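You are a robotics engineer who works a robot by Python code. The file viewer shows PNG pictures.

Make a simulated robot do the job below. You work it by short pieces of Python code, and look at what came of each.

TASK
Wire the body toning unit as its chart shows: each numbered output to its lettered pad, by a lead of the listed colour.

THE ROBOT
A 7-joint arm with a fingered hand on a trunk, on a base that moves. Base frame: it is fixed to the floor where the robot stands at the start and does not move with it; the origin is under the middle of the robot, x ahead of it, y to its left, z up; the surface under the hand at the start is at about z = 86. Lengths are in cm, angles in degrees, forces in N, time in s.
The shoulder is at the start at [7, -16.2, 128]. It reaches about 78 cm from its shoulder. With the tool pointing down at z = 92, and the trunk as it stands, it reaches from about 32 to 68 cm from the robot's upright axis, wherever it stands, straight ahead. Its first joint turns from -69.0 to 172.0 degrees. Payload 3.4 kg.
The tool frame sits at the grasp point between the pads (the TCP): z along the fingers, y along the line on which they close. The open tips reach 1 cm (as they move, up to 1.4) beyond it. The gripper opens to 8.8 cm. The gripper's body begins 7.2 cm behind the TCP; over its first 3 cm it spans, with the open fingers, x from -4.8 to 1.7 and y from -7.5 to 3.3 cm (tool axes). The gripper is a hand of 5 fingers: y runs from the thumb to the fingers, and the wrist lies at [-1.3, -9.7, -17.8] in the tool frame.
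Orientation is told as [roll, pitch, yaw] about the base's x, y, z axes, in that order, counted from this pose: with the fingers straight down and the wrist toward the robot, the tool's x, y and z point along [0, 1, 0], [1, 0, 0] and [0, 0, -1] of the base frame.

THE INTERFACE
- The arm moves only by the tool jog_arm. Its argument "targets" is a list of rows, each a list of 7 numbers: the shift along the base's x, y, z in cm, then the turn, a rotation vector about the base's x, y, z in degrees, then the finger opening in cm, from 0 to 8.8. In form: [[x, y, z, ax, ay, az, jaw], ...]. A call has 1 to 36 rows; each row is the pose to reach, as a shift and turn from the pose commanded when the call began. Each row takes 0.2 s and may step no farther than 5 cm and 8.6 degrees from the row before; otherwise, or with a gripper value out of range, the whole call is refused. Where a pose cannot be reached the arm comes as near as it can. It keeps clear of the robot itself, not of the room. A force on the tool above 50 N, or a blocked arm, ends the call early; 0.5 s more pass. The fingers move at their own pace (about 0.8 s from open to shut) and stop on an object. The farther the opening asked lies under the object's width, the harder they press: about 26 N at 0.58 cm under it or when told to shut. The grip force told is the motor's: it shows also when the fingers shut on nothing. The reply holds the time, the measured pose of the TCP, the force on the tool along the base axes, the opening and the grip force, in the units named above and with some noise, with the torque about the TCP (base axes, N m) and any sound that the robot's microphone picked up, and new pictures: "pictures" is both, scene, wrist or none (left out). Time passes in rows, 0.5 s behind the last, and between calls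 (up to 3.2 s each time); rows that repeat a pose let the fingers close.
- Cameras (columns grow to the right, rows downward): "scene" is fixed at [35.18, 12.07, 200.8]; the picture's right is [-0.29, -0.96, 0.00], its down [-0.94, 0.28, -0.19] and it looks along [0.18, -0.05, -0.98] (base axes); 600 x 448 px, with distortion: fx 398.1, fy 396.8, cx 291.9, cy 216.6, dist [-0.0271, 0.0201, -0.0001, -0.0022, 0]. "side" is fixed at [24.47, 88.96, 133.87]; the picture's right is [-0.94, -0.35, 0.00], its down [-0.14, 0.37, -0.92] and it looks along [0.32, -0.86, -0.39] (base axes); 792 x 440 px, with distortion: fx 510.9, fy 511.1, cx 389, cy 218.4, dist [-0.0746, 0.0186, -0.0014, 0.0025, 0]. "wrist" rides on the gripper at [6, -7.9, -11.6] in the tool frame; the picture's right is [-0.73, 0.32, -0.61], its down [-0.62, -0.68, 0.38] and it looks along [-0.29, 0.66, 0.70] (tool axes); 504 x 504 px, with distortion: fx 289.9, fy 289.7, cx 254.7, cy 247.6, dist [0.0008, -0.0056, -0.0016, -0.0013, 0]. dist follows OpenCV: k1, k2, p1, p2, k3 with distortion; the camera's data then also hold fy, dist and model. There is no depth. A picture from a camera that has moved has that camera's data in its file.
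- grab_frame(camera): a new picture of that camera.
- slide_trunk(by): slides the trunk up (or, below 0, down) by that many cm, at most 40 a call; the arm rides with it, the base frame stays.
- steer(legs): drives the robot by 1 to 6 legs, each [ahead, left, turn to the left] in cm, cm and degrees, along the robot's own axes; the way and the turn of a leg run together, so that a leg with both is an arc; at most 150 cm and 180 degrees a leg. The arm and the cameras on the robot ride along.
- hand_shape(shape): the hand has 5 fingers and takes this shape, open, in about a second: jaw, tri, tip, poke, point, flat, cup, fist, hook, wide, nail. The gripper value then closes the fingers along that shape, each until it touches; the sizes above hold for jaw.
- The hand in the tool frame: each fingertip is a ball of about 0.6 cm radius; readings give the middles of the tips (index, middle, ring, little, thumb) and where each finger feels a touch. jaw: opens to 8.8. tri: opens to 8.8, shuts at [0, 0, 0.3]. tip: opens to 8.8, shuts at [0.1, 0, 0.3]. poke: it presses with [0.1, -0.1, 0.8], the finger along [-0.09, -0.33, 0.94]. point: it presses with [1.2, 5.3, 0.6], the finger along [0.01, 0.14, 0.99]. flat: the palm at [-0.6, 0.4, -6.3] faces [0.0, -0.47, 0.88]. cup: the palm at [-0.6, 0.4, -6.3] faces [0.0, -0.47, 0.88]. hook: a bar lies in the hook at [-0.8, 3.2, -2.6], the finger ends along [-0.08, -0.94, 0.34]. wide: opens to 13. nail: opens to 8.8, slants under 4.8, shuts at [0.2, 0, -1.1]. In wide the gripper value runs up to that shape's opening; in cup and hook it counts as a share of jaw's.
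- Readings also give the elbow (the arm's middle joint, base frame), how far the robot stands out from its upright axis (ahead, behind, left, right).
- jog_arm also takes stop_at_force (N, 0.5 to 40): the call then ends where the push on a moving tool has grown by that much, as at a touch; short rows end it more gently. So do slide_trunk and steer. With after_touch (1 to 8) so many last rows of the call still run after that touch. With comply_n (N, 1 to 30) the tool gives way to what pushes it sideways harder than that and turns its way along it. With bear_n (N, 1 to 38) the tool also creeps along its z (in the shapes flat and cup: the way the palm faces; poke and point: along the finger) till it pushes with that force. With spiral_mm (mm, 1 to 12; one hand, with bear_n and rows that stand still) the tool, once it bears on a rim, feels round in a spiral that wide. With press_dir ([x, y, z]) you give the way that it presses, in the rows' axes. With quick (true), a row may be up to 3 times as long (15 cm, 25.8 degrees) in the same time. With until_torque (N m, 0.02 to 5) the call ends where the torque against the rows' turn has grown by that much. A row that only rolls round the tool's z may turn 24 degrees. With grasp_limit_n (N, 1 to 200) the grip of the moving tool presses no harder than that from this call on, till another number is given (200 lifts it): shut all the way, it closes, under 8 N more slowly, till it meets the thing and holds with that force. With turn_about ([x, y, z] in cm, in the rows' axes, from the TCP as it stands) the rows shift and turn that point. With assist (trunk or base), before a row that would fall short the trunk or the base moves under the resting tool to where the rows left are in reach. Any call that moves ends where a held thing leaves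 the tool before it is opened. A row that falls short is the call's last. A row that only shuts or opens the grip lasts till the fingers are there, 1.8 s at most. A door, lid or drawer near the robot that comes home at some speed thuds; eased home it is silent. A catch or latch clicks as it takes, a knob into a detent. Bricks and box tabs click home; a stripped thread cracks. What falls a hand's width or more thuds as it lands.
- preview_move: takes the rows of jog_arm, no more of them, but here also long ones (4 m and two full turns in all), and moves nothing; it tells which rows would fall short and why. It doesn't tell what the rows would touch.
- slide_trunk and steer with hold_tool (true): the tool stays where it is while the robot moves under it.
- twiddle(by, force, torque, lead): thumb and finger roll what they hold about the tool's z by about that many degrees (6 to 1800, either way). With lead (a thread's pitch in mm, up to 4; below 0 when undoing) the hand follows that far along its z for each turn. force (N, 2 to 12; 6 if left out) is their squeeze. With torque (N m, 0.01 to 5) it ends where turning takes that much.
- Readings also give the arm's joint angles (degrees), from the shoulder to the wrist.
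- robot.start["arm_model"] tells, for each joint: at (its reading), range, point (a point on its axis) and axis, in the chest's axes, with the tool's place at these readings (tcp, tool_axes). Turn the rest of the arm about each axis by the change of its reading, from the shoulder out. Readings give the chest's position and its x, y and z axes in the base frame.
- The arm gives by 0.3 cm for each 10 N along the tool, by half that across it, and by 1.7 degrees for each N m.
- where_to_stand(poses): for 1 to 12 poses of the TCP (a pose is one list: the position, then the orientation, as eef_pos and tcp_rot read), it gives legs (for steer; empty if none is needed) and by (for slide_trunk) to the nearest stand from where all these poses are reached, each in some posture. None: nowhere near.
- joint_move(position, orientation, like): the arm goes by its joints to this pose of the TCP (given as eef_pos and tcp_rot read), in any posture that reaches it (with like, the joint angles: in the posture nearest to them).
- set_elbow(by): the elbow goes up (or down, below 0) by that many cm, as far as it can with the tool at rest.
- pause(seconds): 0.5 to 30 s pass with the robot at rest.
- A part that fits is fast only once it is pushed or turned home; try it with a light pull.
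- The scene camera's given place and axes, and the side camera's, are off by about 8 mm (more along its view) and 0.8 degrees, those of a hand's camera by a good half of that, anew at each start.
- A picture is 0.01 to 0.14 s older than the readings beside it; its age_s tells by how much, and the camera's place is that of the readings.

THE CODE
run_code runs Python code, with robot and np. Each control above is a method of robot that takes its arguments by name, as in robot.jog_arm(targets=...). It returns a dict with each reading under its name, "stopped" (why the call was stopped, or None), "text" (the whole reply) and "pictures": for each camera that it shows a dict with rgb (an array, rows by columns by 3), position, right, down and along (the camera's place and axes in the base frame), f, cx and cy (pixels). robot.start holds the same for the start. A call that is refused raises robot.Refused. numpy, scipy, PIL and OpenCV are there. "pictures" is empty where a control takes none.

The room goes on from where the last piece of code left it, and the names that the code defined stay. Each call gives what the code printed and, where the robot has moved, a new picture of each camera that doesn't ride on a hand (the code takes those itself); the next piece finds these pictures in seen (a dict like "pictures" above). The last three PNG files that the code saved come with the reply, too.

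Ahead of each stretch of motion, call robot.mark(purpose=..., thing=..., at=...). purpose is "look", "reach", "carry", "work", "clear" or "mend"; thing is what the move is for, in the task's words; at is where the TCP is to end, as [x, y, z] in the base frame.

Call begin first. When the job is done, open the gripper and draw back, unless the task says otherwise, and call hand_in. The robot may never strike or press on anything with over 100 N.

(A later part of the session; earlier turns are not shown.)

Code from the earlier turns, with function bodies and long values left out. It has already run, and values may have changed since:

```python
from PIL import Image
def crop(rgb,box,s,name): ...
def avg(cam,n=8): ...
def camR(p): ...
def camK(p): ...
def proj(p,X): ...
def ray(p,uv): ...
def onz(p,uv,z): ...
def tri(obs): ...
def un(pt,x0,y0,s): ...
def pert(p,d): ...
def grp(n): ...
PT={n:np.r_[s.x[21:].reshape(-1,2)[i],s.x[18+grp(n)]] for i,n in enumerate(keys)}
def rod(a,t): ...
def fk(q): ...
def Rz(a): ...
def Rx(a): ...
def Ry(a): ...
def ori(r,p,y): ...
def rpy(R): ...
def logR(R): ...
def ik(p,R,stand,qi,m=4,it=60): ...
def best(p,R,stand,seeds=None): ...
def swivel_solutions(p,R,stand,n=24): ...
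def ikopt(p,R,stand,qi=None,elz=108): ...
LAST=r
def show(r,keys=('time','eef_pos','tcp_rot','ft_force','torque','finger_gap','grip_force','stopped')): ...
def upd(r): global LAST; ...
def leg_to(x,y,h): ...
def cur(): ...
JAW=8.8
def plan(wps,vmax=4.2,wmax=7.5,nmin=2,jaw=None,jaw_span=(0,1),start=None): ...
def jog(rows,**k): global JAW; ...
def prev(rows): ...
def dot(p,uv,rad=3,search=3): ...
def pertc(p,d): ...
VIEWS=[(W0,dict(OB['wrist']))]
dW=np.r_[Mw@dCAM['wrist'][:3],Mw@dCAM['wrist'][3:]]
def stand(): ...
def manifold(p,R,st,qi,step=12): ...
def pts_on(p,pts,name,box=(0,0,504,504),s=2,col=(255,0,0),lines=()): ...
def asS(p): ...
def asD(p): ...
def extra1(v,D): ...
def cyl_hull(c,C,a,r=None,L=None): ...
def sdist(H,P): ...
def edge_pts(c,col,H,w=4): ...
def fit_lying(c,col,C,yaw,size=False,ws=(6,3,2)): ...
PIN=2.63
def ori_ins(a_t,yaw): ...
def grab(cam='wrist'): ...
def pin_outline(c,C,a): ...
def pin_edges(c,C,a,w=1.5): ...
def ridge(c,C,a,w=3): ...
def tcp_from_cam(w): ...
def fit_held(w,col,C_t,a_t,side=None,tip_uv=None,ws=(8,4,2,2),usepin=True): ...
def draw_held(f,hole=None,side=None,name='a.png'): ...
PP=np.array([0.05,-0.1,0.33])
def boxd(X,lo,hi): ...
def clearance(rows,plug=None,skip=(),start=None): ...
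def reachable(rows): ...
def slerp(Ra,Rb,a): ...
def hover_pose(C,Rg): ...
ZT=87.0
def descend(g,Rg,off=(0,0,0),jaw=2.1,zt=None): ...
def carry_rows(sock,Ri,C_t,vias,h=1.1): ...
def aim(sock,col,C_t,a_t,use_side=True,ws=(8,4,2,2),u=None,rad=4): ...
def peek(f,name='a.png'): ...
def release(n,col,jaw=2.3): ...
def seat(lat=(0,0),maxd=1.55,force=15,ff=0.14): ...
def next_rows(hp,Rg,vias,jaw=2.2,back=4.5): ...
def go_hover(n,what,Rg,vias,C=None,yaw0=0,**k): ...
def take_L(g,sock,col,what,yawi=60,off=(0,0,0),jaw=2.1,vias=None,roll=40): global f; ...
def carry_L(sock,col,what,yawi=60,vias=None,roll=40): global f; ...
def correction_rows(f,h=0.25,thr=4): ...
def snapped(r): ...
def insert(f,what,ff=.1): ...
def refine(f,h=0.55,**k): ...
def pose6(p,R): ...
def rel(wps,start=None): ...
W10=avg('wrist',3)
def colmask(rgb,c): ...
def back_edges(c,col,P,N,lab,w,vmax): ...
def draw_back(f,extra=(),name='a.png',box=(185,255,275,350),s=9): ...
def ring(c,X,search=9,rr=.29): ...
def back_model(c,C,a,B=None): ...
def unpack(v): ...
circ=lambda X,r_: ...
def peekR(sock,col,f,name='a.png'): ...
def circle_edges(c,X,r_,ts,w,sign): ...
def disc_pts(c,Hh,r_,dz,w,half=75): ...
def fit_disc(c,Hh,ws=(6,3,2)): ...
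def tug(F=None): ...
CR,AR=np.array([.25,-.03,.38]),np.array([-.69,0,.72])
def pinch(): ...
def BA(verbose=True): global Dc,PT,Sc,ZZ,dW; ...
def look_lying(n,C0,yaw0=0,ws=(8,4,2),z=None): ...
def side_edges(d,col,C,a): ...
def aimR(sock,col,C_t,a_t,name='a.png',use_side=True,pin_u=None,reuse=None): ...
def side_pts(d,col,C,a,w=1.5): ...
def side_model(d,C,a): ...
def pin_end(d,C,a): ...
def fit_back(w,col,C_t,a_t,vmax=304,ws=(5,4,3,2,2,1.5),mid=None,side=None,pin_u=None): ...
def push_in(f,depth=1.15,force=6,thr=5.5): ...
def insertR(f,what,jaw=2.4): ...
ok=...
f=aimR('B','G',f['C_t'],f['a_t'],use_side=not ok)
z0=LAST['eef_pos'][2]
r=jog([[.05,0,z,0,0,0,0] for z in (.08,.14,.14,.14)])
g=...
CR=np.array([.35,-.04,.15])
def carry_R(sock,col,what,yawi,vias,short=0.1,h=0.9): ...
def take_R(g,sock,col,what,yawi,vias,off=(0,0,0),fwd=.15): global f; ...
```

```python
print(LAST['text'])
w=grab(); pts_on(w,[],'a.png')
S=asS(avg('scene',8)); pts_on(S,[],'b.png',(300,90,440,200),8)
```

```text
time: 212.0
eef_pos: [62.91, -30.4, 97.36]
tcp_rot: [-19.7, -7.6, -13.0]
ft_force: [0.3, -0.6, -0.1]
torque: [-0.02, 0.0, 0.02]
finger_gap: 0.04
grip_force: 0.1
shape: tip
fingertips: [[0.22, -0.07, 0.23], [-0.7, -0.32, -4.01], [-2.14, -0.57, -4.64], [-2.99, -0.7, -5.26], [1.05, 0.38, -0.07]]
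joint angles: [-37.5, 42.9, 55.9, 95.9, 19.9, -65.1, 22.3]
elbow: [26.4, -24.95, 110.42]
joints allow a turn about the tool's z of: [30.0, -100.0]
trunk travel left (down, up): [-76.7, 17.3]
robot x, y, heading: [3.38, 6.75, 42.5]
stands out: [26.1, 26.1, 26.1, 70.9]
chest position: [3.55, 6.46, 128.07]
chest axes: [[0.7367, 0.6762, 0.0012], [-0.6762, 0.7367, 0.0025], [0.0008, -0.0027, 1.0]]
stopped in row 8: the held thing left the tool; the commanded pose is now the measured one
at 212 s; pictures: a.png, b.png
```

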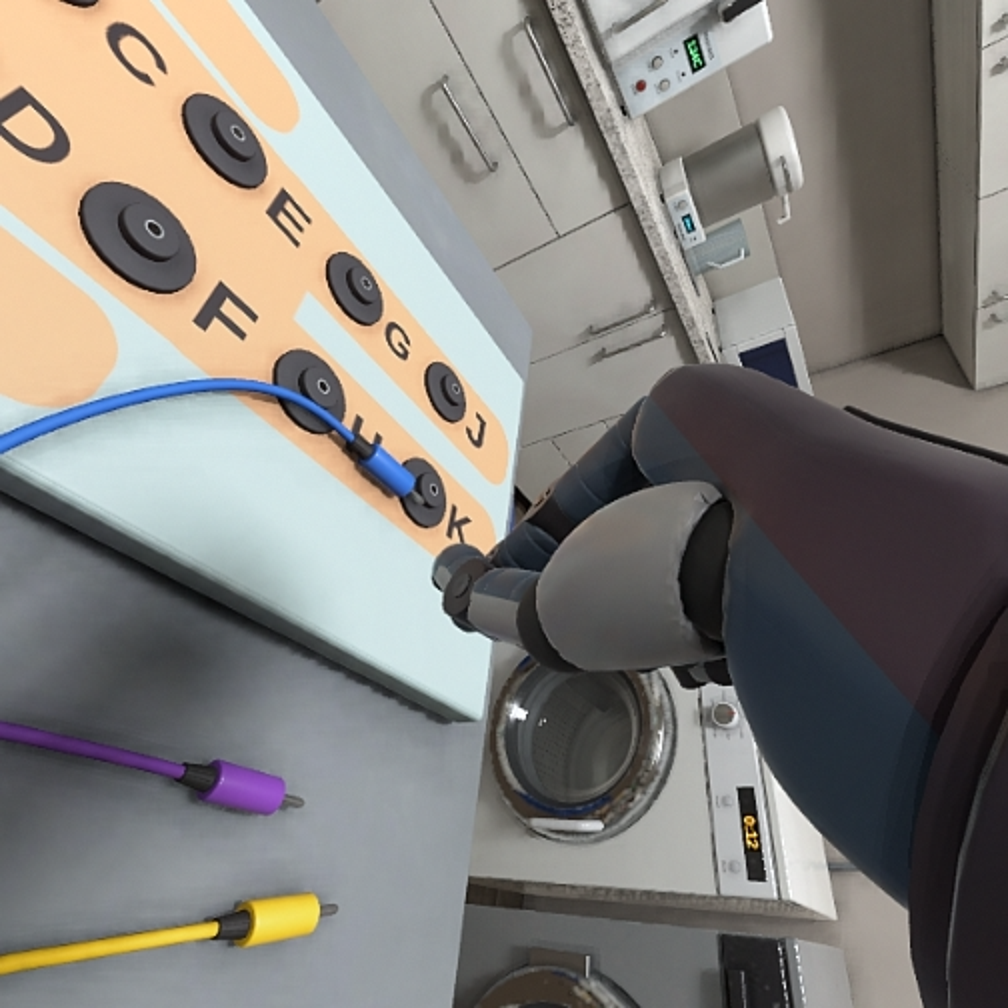

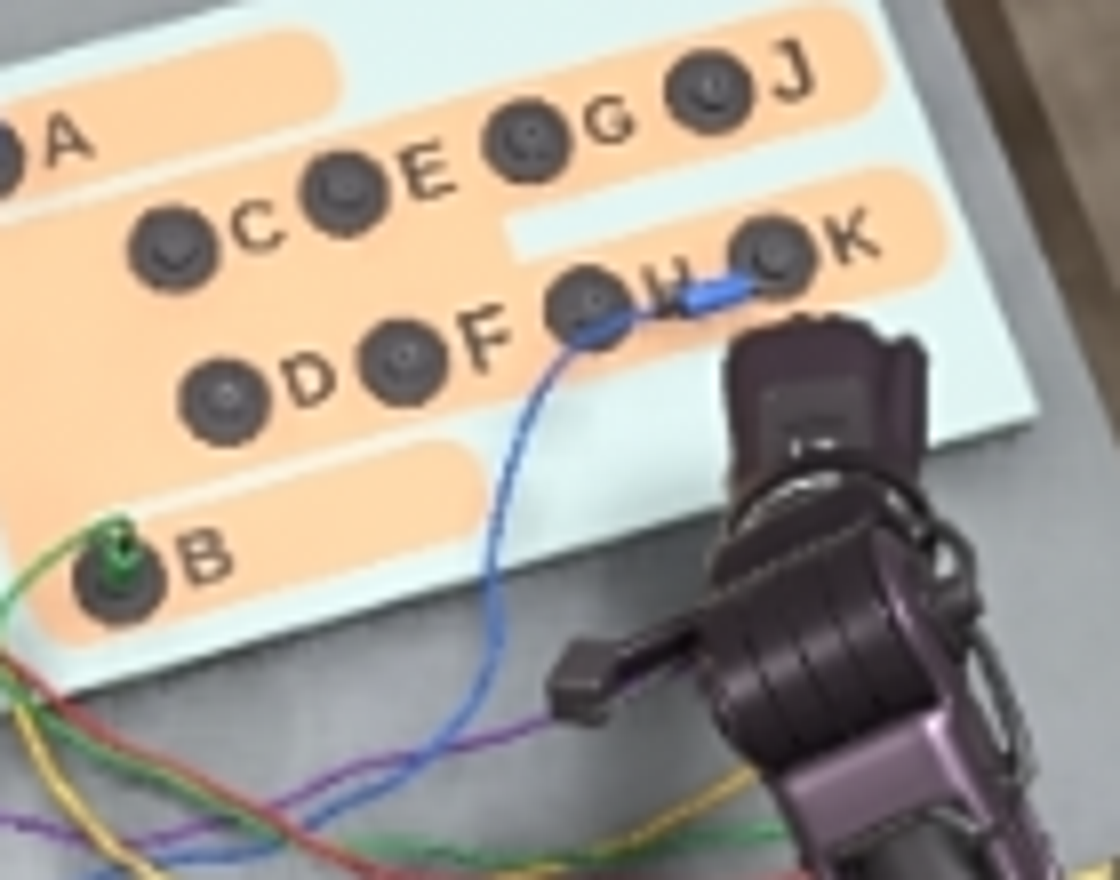

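```python
W12=w; c=pertc(w,dW); o={}
for n in 'EFGHJK': o[n],sc=ring(c,PT[n],search=4); print(n,onz(c,o[n],ZZ[2])[0]-PT[n],round(sc),end='; ')
VIEWS.append((W12,o)); BA(); c=pertc(W12,dW)
C=tri([(c,un((387,471),0,0,2)),(asS(S),un((716,294),300,90,8))]); print('tri',C)
fl=fit_lying(c,'B',np.r_[C[:2],88.82],0,ws=(4,2,2)); print(fl[:2],fl[5])
robot.mark(purpose='mend',thing='blue lead, grip the fallen plug anew',at=(fl[0]+[0,0,.4]).round(1).tolist())
Rg=ori(-45,0,fl[1]); hp=hover_pose(fl[0],Rg)+[0,0,2.2]; p,R=cur()
rows=plan([(hp+[-2,1,3.5],slerp(R,Rg,.75)),(hp,Rg)],jaw=2.4,jaw_span=(0,.5),vmax=2.5); print(len(rows),clearance(rows))
if reachable(rows):
    r=jog(rows); show(r); print(r['joint angles'],r['fingertips']); g=look_lying('B1R',fl[0],fl[1],z=88.82)
```

```text
E [ 0.02 -0.23  0.  ] 58; F [-0.01 -0.22  0.  ] 90; G [ 0.01 -0.24  0.  ] 51; H [ 0.02 -0.26  0.  ] 85; J [-0.02 -0.28  0.  ] 42; K [-0.   -0.24  0.  ] 64; cost 52.28140711858792 
 [[-1.12 -0.46  0.54 -1.06  0.19 -0.08]
 [ 0.12  0.34 -0.36  0.2   0.09 -0.7 ]
 [ 0.45  0.04  0.26  0.09  0.02 -0.04]] [86.63 92.19 88.93]
[0.12, 0.15, 0.18, 0.18, 0.09, 0.02, 0.08, 0.02, 0.09, 0.19, 0.07, 0.03, 0.07]
tri [ 72.41 -33.21  88.71]
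(array([ 72.41, -33.21,  88.82]), np.float64(-0.6167141107704673)) 63
7 {}
time=213.9 | eef_pos=[71.99, -31.42, 91.67] | tcp_rot=[-44.9, 0.1, -0.5] | ft_force=[-0.2, 0.3, -0.4] | torque=[-0.02, 0.0, 0.0] | finger_gap=2.11 | grip_force=0.0 | stopped=None
[-12.3, 57.8, 17.9, 60.6, 5.1, -51.5, 18.5] [[-0.04, 1.81, 0.39], [-0.68, -0.27, -3.91], [-2.14, -0.57, -4.64], [-2.99, -0.7, -5.26], [0.0, -1.8, 0.26]]
B1R at [ 72.4  -33.05  88.82] yaw 0.2 inliers 60 expected [ 72.41 -33.21  88.82]
at 214 s; pictures: scene, side, a.png
```

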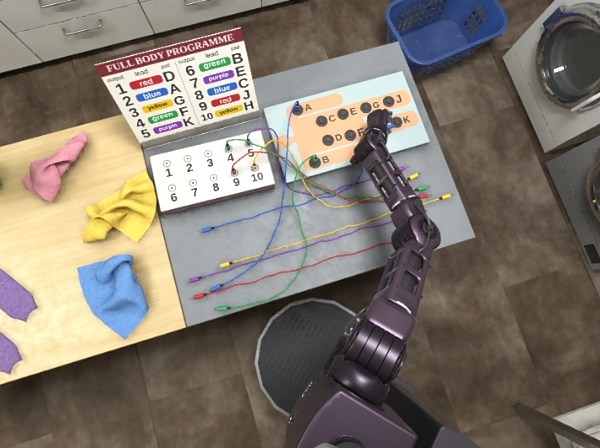

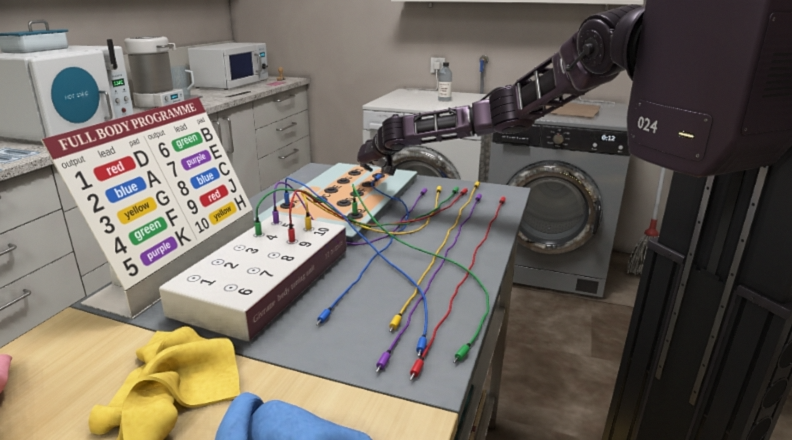

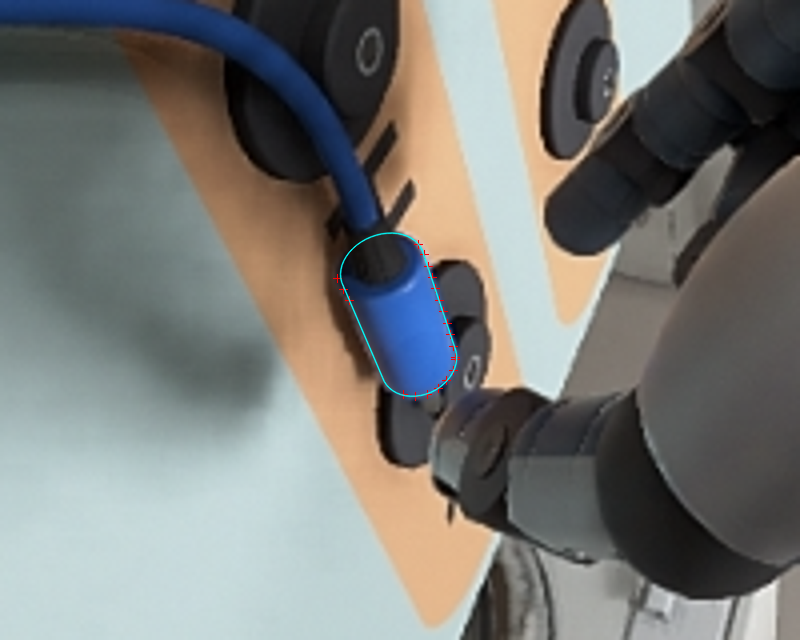

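```python
def descend(g,Rg,off=(0,0,0),jaw=None,zt=None):
    jaw=JAW if jaw is None else jaw
    pc,Rc=tcp_from_cam(g['w']); p,R=cur(); t=g['C']+np.array(off)-Rg@PP
    d=np.r_[(t-pc)[:2],(zt or ZT)-p[2]]; rv=np.degrees(logR(Rg@R.T))
    yv=Rg[:,1]; dy=yv*(d@yv); dr=d-dy; dr[2]=0
    rows=[np.r_[dy*a+dr*b+[0,0,d[2]*c_],rv*a,jaw] for a,b,c_ in [(.4,.25,.08),(.85,.6,.22),(1,.9,.42),(1,1,.62),(1,1,.78),(1,1,.88),(1,1,.94),(1,1,.98),(1,1,1.01),(1,1,1.04)]]
    r=jog(rows,stop_at_force=2.5); show(r); print('touch',r.get('touch'),r.get('heard'))
    return r
def pinch():
    r=jog([[0,0,0,0,0,0,0.0]]*2); show(r); a,b=np.array(r['fingertips'][0]),np.array(r['fingertips'][4]); T=r.get('touch'); print('touch',T,a,b)
    return 1.5<a[1]-b[1]<2.7 and r['grip_force']>4 and abs(a[0]-b[0])<.35 and abs(a[2]-b[2])<.35
def take_R(g,sock,col,what,yawi,vias,off=(0,0,0),fwd=.15,zt=86.95):
    global f
    Rg=ori(-45,0,g['yaw']); off=np.array(off)+fwd*np.array([np.sin(np.radians(g['yaw'])),-np.cos(np.radians(g['yaw'])),0])
    r=descend(g,Rg,off=off,zt=zt)
    if not(abs(r['eef_pos'][2]-zt)<0.2 and pinch()): print('CHECK GRASP'); pts_on(grab(),[],'a.png',(140,220,340,380),4); return
    p=cur()[0]
    if carry_R(sock,col,what,yawi,[(p+[0,.4,2.5],0)]+vias(p)) and not LAST['stopped']: f=aimR(sock,col,CR,AR)
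take_R(g,'C','B','blue lead, plug to pad C',-45,lambda p:[(p+[1,4,6],.2),([76,-22,97],.65)],off=(-.05,0,0),fwd=.1,zt=89.05)
```

```text
time=216.8 | eef_pos=[72.6, -32.87, 89.14] | tcp_rot=[-44.8, 0.1, 0.0] | ft_force=[-0.1, -0.2, 0.6] | torque=[-0.04, -0.02, -0.03] | finger_gap=2.19 | grip_force=0.1 | stopped=stopped in row 10: the force on the tool changed by as much as was asked; the commanded pose now lies on the row's line, as far along as the tool got
touch [[0.22, 2.03, 1.1], None, None, None, [0.27, -2.13, 1.06]] None
time=218.0 | eef_pos=[72.62, -32.87, 89.17] | tcp_rot=[-44.8, 0.1, 0.0] | ft_force=[-0.3, 0.0, 1.5] | torque=[0.01, -0.01, 0.03] | finger_gap=0.56 | grip_force=11.6 | stopped=None
touch [[0.02, 0.57, 0.39], None, None, None, [-0.02, -0.67, 0.27]] [0.04 0.85 0.31] [ 0.03 -1.01  0.23]
17 {'board': (1.8, 13, 21)}
time=221.9 | eef_pos=[79.81, -14.51, 92.24] | tcp_rot=[43.3, -0.3, -45.3] | ft_force=[0.7, -0.4, -0.3] | torque=[0.02, -0.06, 0.02] | finger_gap=0.61 | grip_force=11.3 | stopped=None
[10.1, 37.3, 45.0, 58.8, 26.7, -39.3, 45.7] [37.77, -11.07, 105.42] None
  side outline residuals [-0.18 -0.01  0.36  0.33  0.5    nan   nan]
{'a': array([-0.2 , -0.12, -0.97]), 'C_t': array([0.02, 0.03, 0.52]), 'a_t': array([-0.83, -0.06,  0.55]), 'n': 31, 'sc': 0.007, 'bias': [-0.7, -1.35, -0.03, 0.18, -0.16]} 
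  disc pts 32 camshift [-0.05 -0.08 -0.01] err wrist-only [ 0.87  0.59 -0.4 ] ERR [ 0.74  0.62 -0.29] ridge 4
at 224 s; pictures: scene, side, a.png
```

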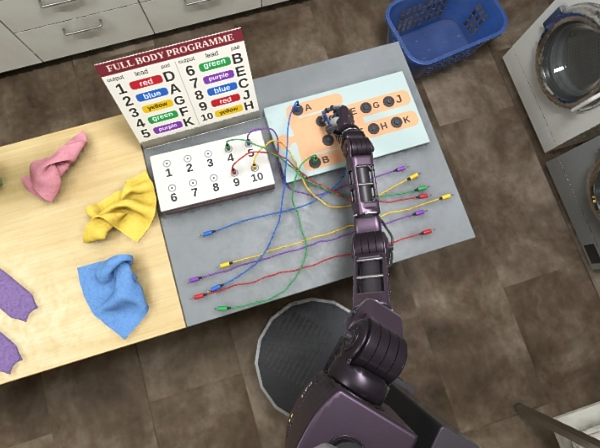

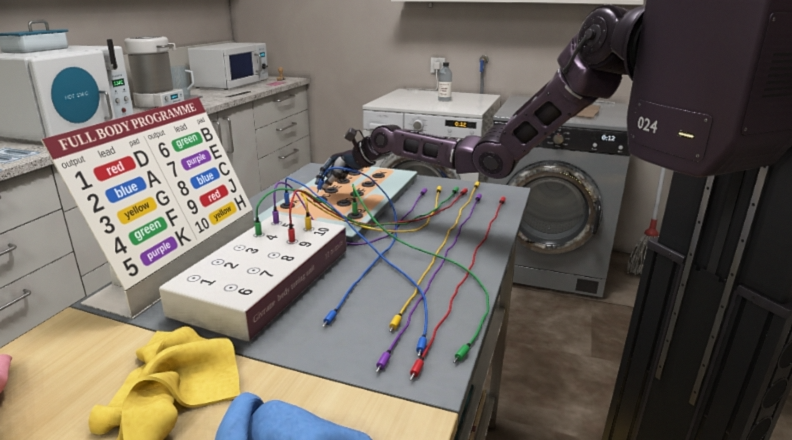

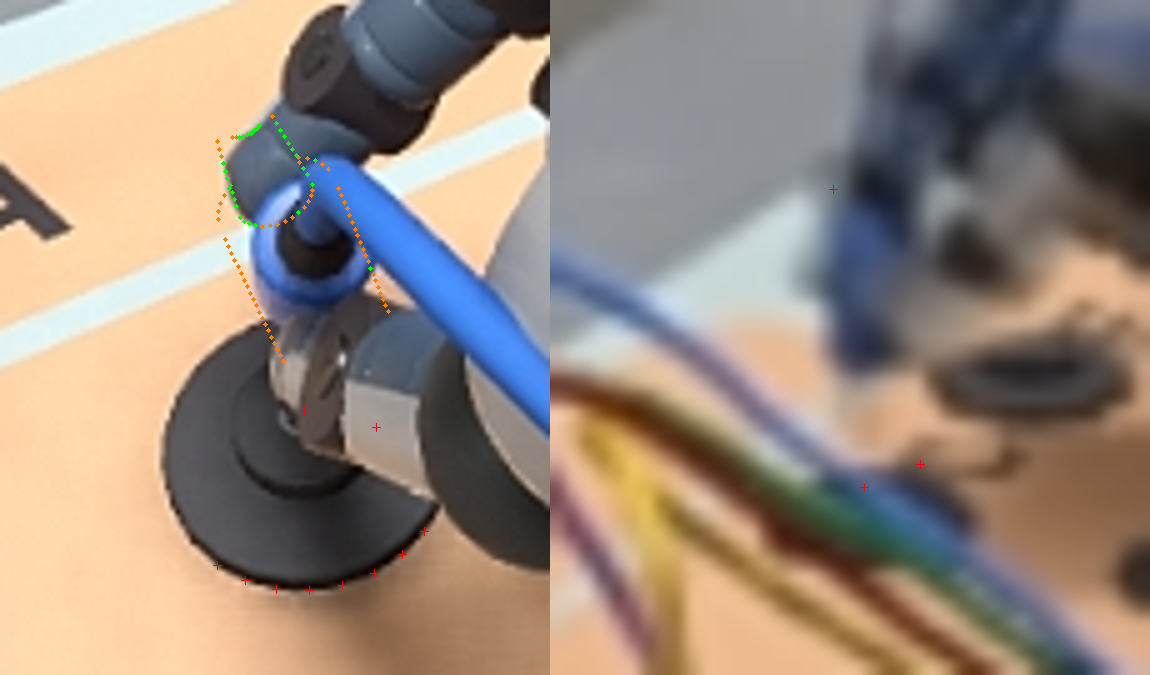

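```python
r=upd(robot.pause(seconds=.7)); print(r['text'])
w=grab(); pts_on(w,[],'a.png')
S=asS(avg('scene',8)); pts_on(S,[],'b.png',(260,85,400,215),8)
d=asD(avg('side',8)); pts_on(d,[],'c.png',(290,140,410,250),9)
```

```text
time: 224.9
eef_pos: [79.81, -14.55, 92.26]
tcp_rot: [43.3, -0.3, -45.3]
ft_force: [-0.4, -0.2, 0.0]
mean force: [0.28, -0.41, 0.11]
torque: [-0.01, 0.0, 0.01]
finger_gap: 0.7
grip_force: 11.5
shape: tip
fingertips: [[0.93, 0.74, 0.3], [-0.73, -0.31, -4.86], [-2.09, -0.43, -5.46], [-3.15, -0.46, -5.91], [-0.62, -0.62, 0.1]]
touch: [[0.57, 0.53, 0.27], -, -, -, [-0.19, -0.39, 0.12]]
joint angles: [10.1, 37.4, 45.1, 58.8, 26.7, -39.4, 45.7]
elbow: [37.77, -11.07, 105.42]
trunk travel left (down, up): [-76.7, 17.3]
robot x, y, heading: [3.38, 6.75, 42.5]
stands out: [43.6, 26.1, 26.1, 71.2]
chest position: [3.67, 6.58, 128.13]
chest axes: [[0.7367, 0.6762, -0.0001], [-0.6762, 0.7367, 0.0026], [0.0018, -0.0019, 1.0]]
at 225 s; pictures: scene, side, a.png, b.png, c.png
```

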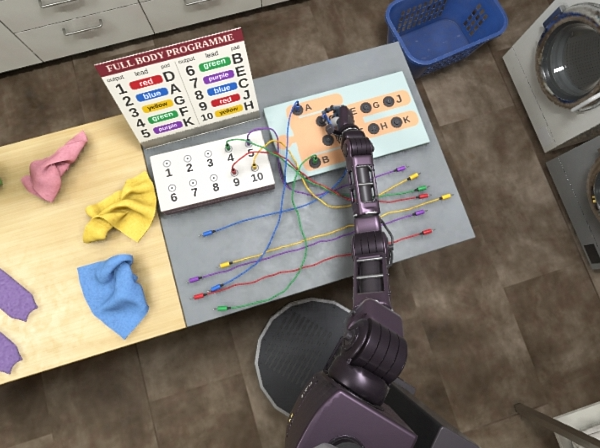

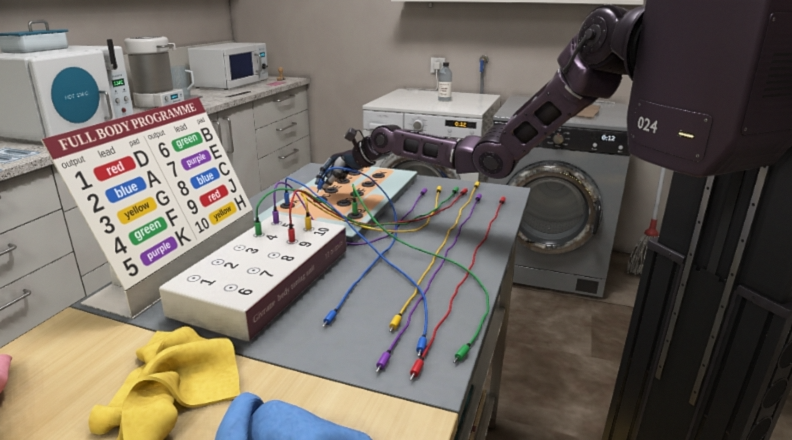

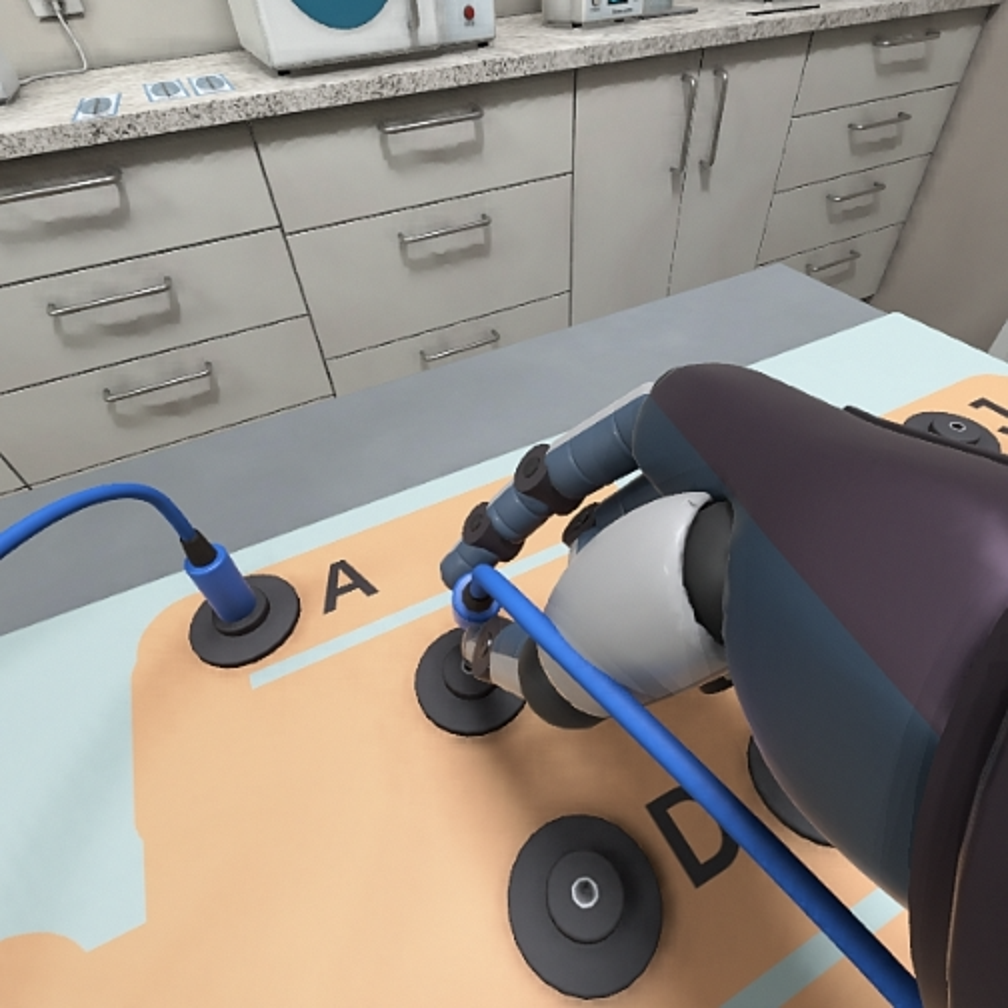

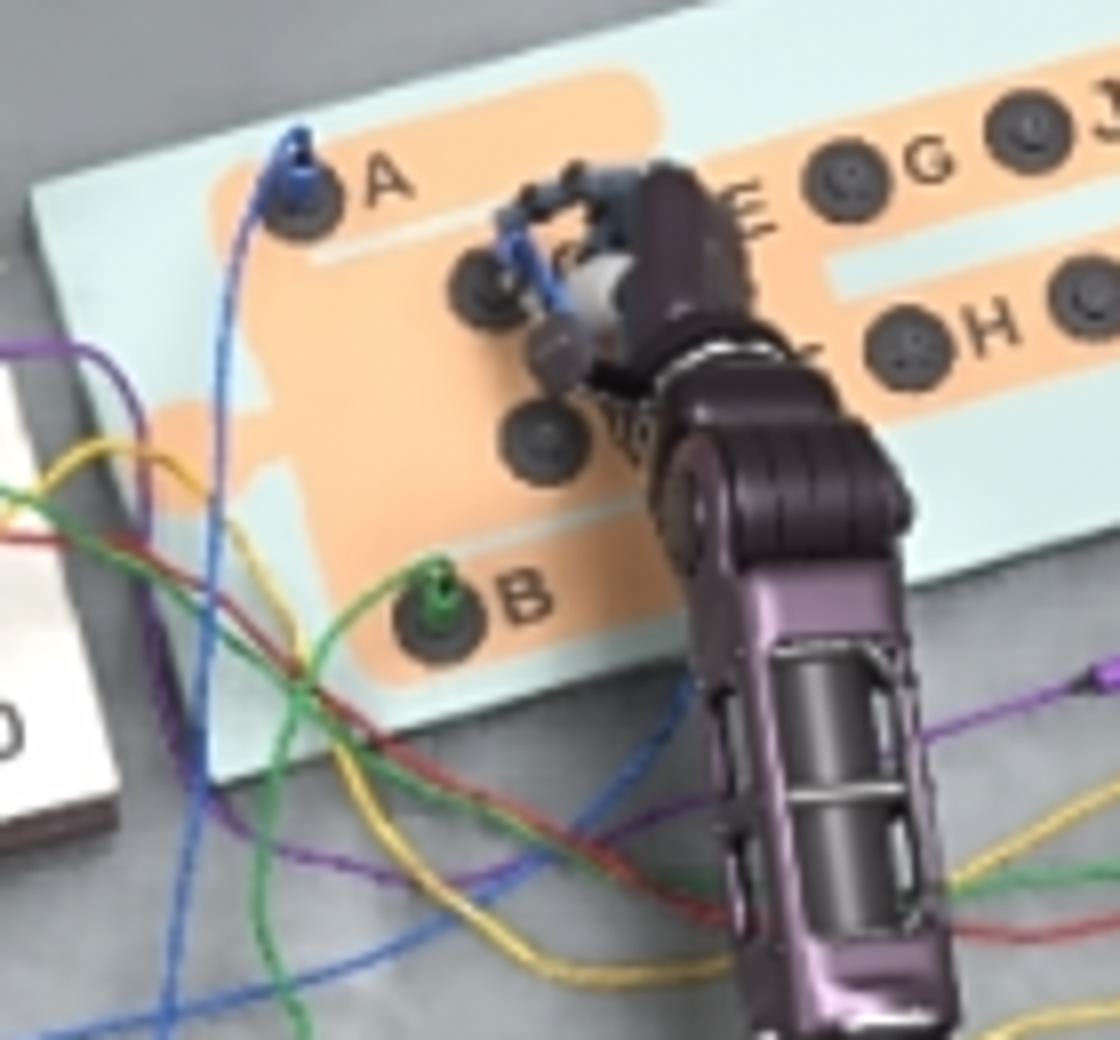

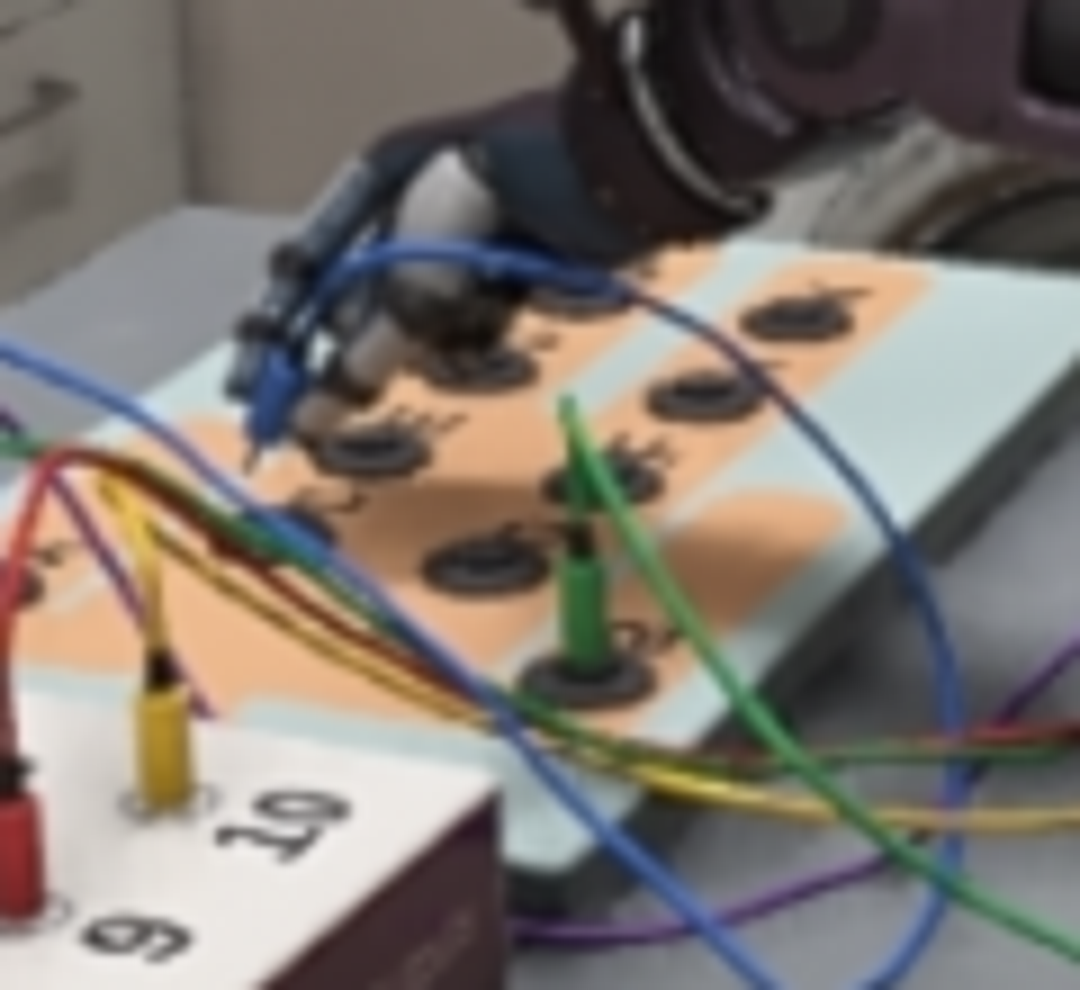

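```python
r=jog([[0,0,0,0,0,0,0]]*4,grasp_limit_n=5); show(r); print(r['fingertips'][0],r['fingertips'][4],r.get('touch'))
w=grab(); d=asD(avg('side',4))
Image.fromarray(np.hstack([pts_on(w,[],None,(175,250,285,385),5),pts_on(d,[],None,(300,165,340,210),15)])).save('a.png')
```

```text
time=226.2 | eef_pos=[79.81, -14.55, 92.26] | tcp_rot=[43.3, -0.3, -45.3] | ft_force=[0.6, 0.0, -0.8] | torque=[0.02, 0.01, -0.02] | finger_gap=0.77 | grip_force=2.7 | stopped=None
[0.13, 1.0, 0.48] [-0.1, -1.06, 0.25] [[0.01, 0.62, 0.29], None, None, None, [0.01, -0.57, 0.23]]
at 226 s; pictures: scene, side, a.png
```

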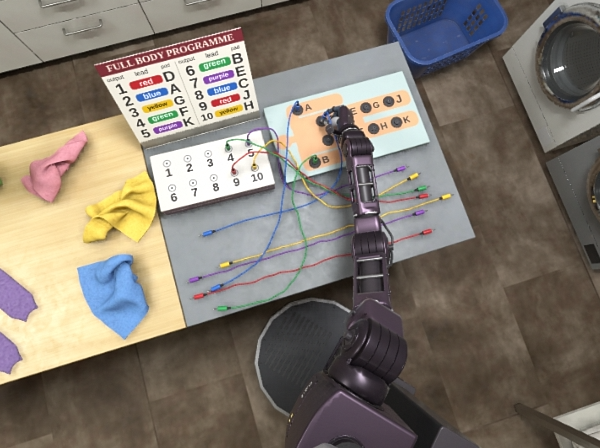

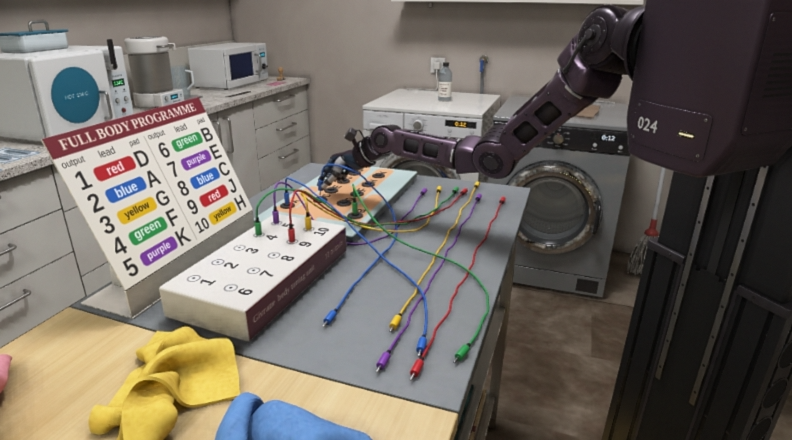

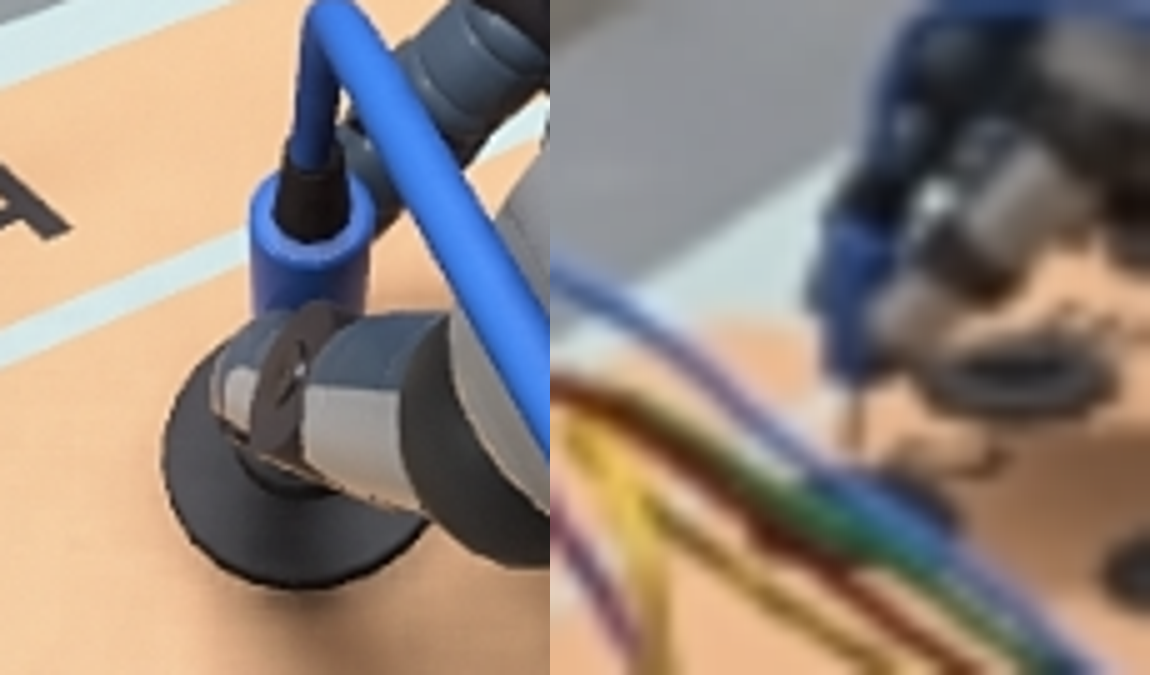

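```python
r=upd(robot.pause(seconds=.5)); show(r); print(r['fingertips'][0],r['fingertips'][4],r.get('touch'))
f=aimR('C','B',np.array([.1,0,.35]),np.array([-.62,0,.78]))
```

```text
time=226.9 | eef_pos=[79.81, -14.55, 92.26] | tcp_rot=[43.3, -0.3, -45.3] | ft_force=[0.2, 0.2, 0.0] | torque=[-0.01, 0.01, 0.03] | finger_gap=0.63 | grip_force=3.2 | stopped=None
[0.13, 1.0, 0.48] [-0.01, -1.03, 0.28] [[0.08, 0.55, 0.36], None, None, None, [-0.16, -0.61, 0.26]]
  side outline residuals [ 0.32  0.32  0.52 -0.07 -0.47 -0.24 -0.34]
{'a': array([ 0.14,  0.06, -0.99]), 'C_t': array([ 0.19, -0.13,  0.2 ]), 'a_t': array([-0.58,  0.05,  0.82]), 'n': 68, 'sc': -0.025, 'bias': [0.01, 0.05, -0.07, -0.08, 0.42]} 
  disc pts 34 camshift [-0.05 -0.08 -0.01] err wrist-only [-0.11  0.12 -0.41] ERR [ 0.03  0.08 -0.58] ridge 64
at 227 s; pictures: scene, side, a.png
```

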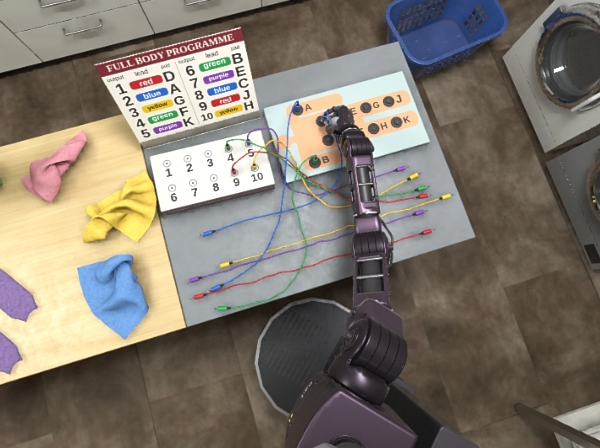

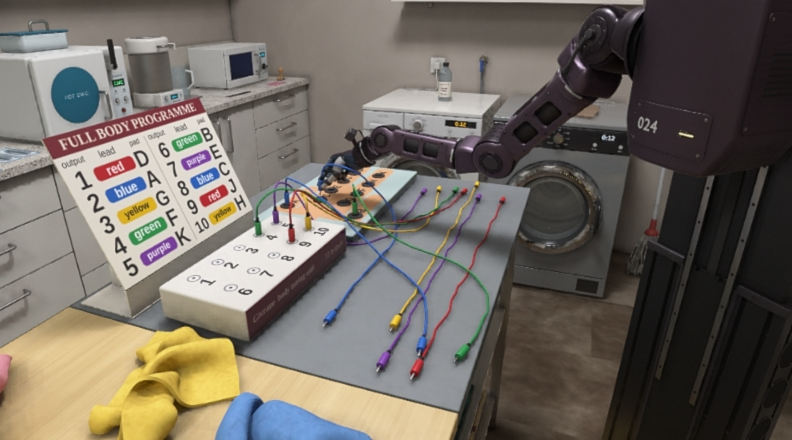

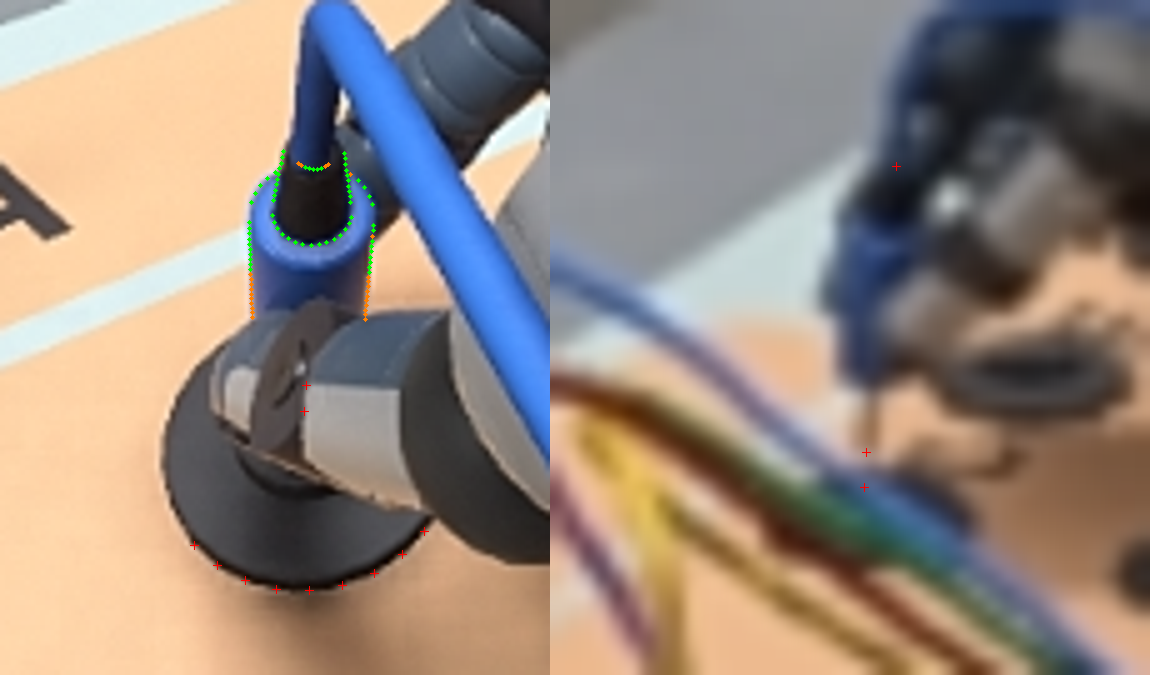

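```python
r=jog(correction_rows(f,h=0.65),grasp_limit_n=8); show(r); print(r['fingertips'][0],r['fingertips'][4],r.get('touch'))
f=aimR('C','B',f['C_t'],f['a_t'])
```

```text
time=227.9 | eef_pos=[80.16, -14.41, 92.39] | tcp_rot=[35.4, 3.1, -45.3] | ft_force=[0.3, -0.5, -0.8] | torque=[-0.01, -0.03, -0.03] | finger_gap=0.64 | grip_force=3.5 | stopped=None
[0.13, 1.0, 0.48] [-0.01, -1.03, 0.28] [[0.09, 0.59, 0.44], None, None, None, [-0.12, -0.65, 0.31]]
  side outline residuals [-0.2   0.    0.51 -0.08 -0.58  0.17 -0.23]
{'a': array([-0.01,  0.01, -1.  ]), 'C_t': array([ 0.16, -0.09,  0.25]), 'a_t': array([-0.57,  0.04,  0.82]), 'n': 59, 'sc': -0.022, 'bias': [-0.11, 0.11, -0.06, 0.01, 0.82]} 
  disc pts 44 camshift [-0.04 -0.02 -0.01] err wrist-only [-0.15  0.11 -0.68] ERR [ 0.01  0.04 -0.76] ridge 64
at 228 s; pictures: scene, side, a.png
```

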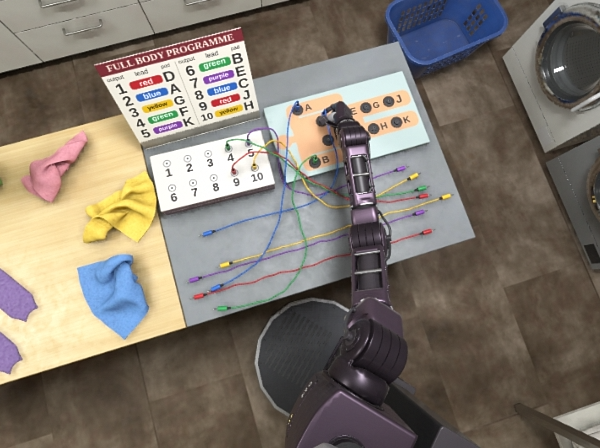

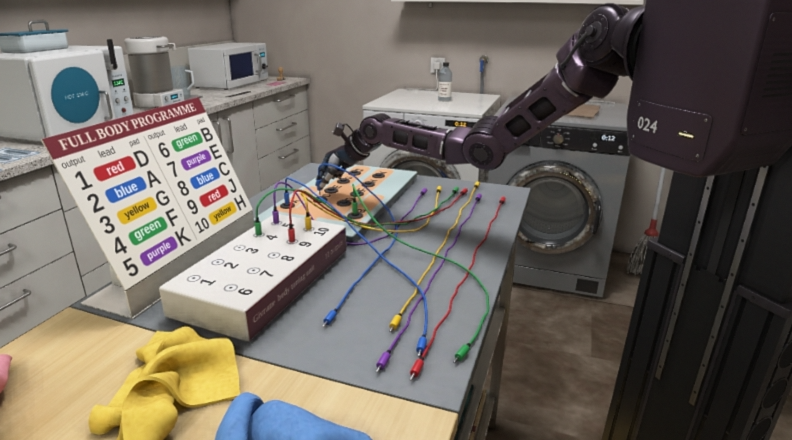

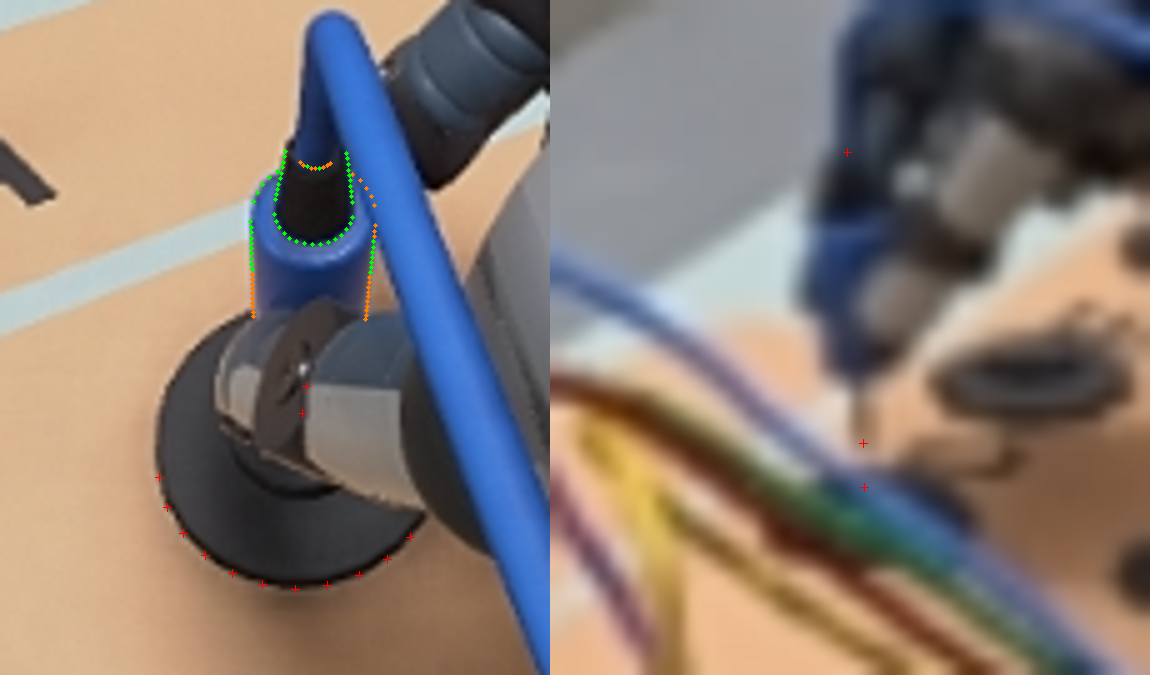

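```python
def seat(lat=(0,0),maxd=1.62,force=18,ff=0.05):
    R=cur()[1]; h=np.r_[R[:2,2],0]; h/=np.linalg.norm(h); lat=np.r_[lat,0]
    rows=[np.r_[lat*.5,0,0,0,0],np.r_[lat+[0,0,-.08],0,0,0,0]]+[np.r_[lat+h*ff*min(z,1.1)+[0,0,-z],0,0,0,0] for z in np.arange(.22,maxd,.14)]
    r=jog(rows,stop_at_force=force,grasp_limit_n=200); show(r); print('heard',r.get('heard')); return r
def tug(F=None):
    F=max(LAST['ft_force'][2],0) if F is None else F; z0=LAST['eef_pos'][2]; D=0.066*F+0.2; lat=np.clip(np.array(LAST['ft_force'][:2])*.02,-.15,.15)
    r=jog([np.r_[lat*a,D*a,0,0,0,0] for a in (.35,.65,.85,1,1,1)]); Fz=r['mean force'][2]
    for k in range(2):
        if Fz>-1.0 and r['eef_pos'][2]-z0<.35:
            D=(Fz+2.5)/17; r=jog([[0,0,D*a,0,0,0,0] for a in (.6,1,1,1)]); Fz=r['mean force'][2]
    print('pull',r['mean force'],'rise',round(r['eef_pos'][2]-z0,2),r.get('heard')); return Fz<-.8 and r['eef_pos'][2]-z0<.5
def finishR(f,f2,jaw=2.4):
    lat=(f2['H']-f2['C'])[:2]*0+np.clip(f2['a'][:2]*1.6,-.2,.2)
    r=seat(lat,maxd=1.62+max(0,.55-(f2['H'][2]-f2['tip'][2]))); ok=False
    if snapped(r) and tug(): release(f['sock'],f['col'],jaw); ok=True
    return ok
def insertR(f,what,jaw=2.4):
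    robot.mark(purpose='work',thing=what,at=(f['H']+[0,0,1.4]).round(1).tolist())
    r,dep=push_in(f,depth=1.0,force=4); ok=False
    f2=aimR(f['sock'],f['col'],f['C_t'],f['a_t'],use_side=False)
    if dep>.4 and f2['H'][2]-f2['tip'][2]>.3 and f2['a'][2]<-.985 and f2['n']>45:
        ok=finishR(f,f2,jaw); f2=aimR(f['sock'],f['col'],f2['C_t'],f2['a_t'],use_side=not ok)
    print('OK' if ok else 'NOT DONE'); return ok,f2
ok,f=insertR(f,'blue plug into pad C')
```

```text
time=231.1 | eef_pos=[80.07, -14.41, 91.34] | tcp_rot=[35.4, 3.0, -45.3] | ft_force=[0.1, 0.8, 0.0] | torque=[0.02, -0.03, -0.01] | finger_gap=0.48 | grip_force=8.0 | stopped=stopped in row 12: the force on the tool changed by as much as was asked; the commanded pose now lies on the row's line, as far along as the tool got
depth by arm 0.29 None
{'a': array([ 0.03,  0.  , -1.  ]), 'C_t': array([0.2 , 0.02, 0.3 ]), 'a_t': array([-0.56,  0.07,  0.83]), 'n': 68, 'sc': -0.02, 'bias': [-0.02, -0.11, -0.1, 0.06, 0.32]} 
  disc pts 36 camshift [ 0.05 -0.07  0.04] err wrist-only [-0.19  0.04  0.43] ERR [-0.19  0.04  0.43] ridge None
NOT DONE
at 231 s; pictures: scene, side, a.png
```

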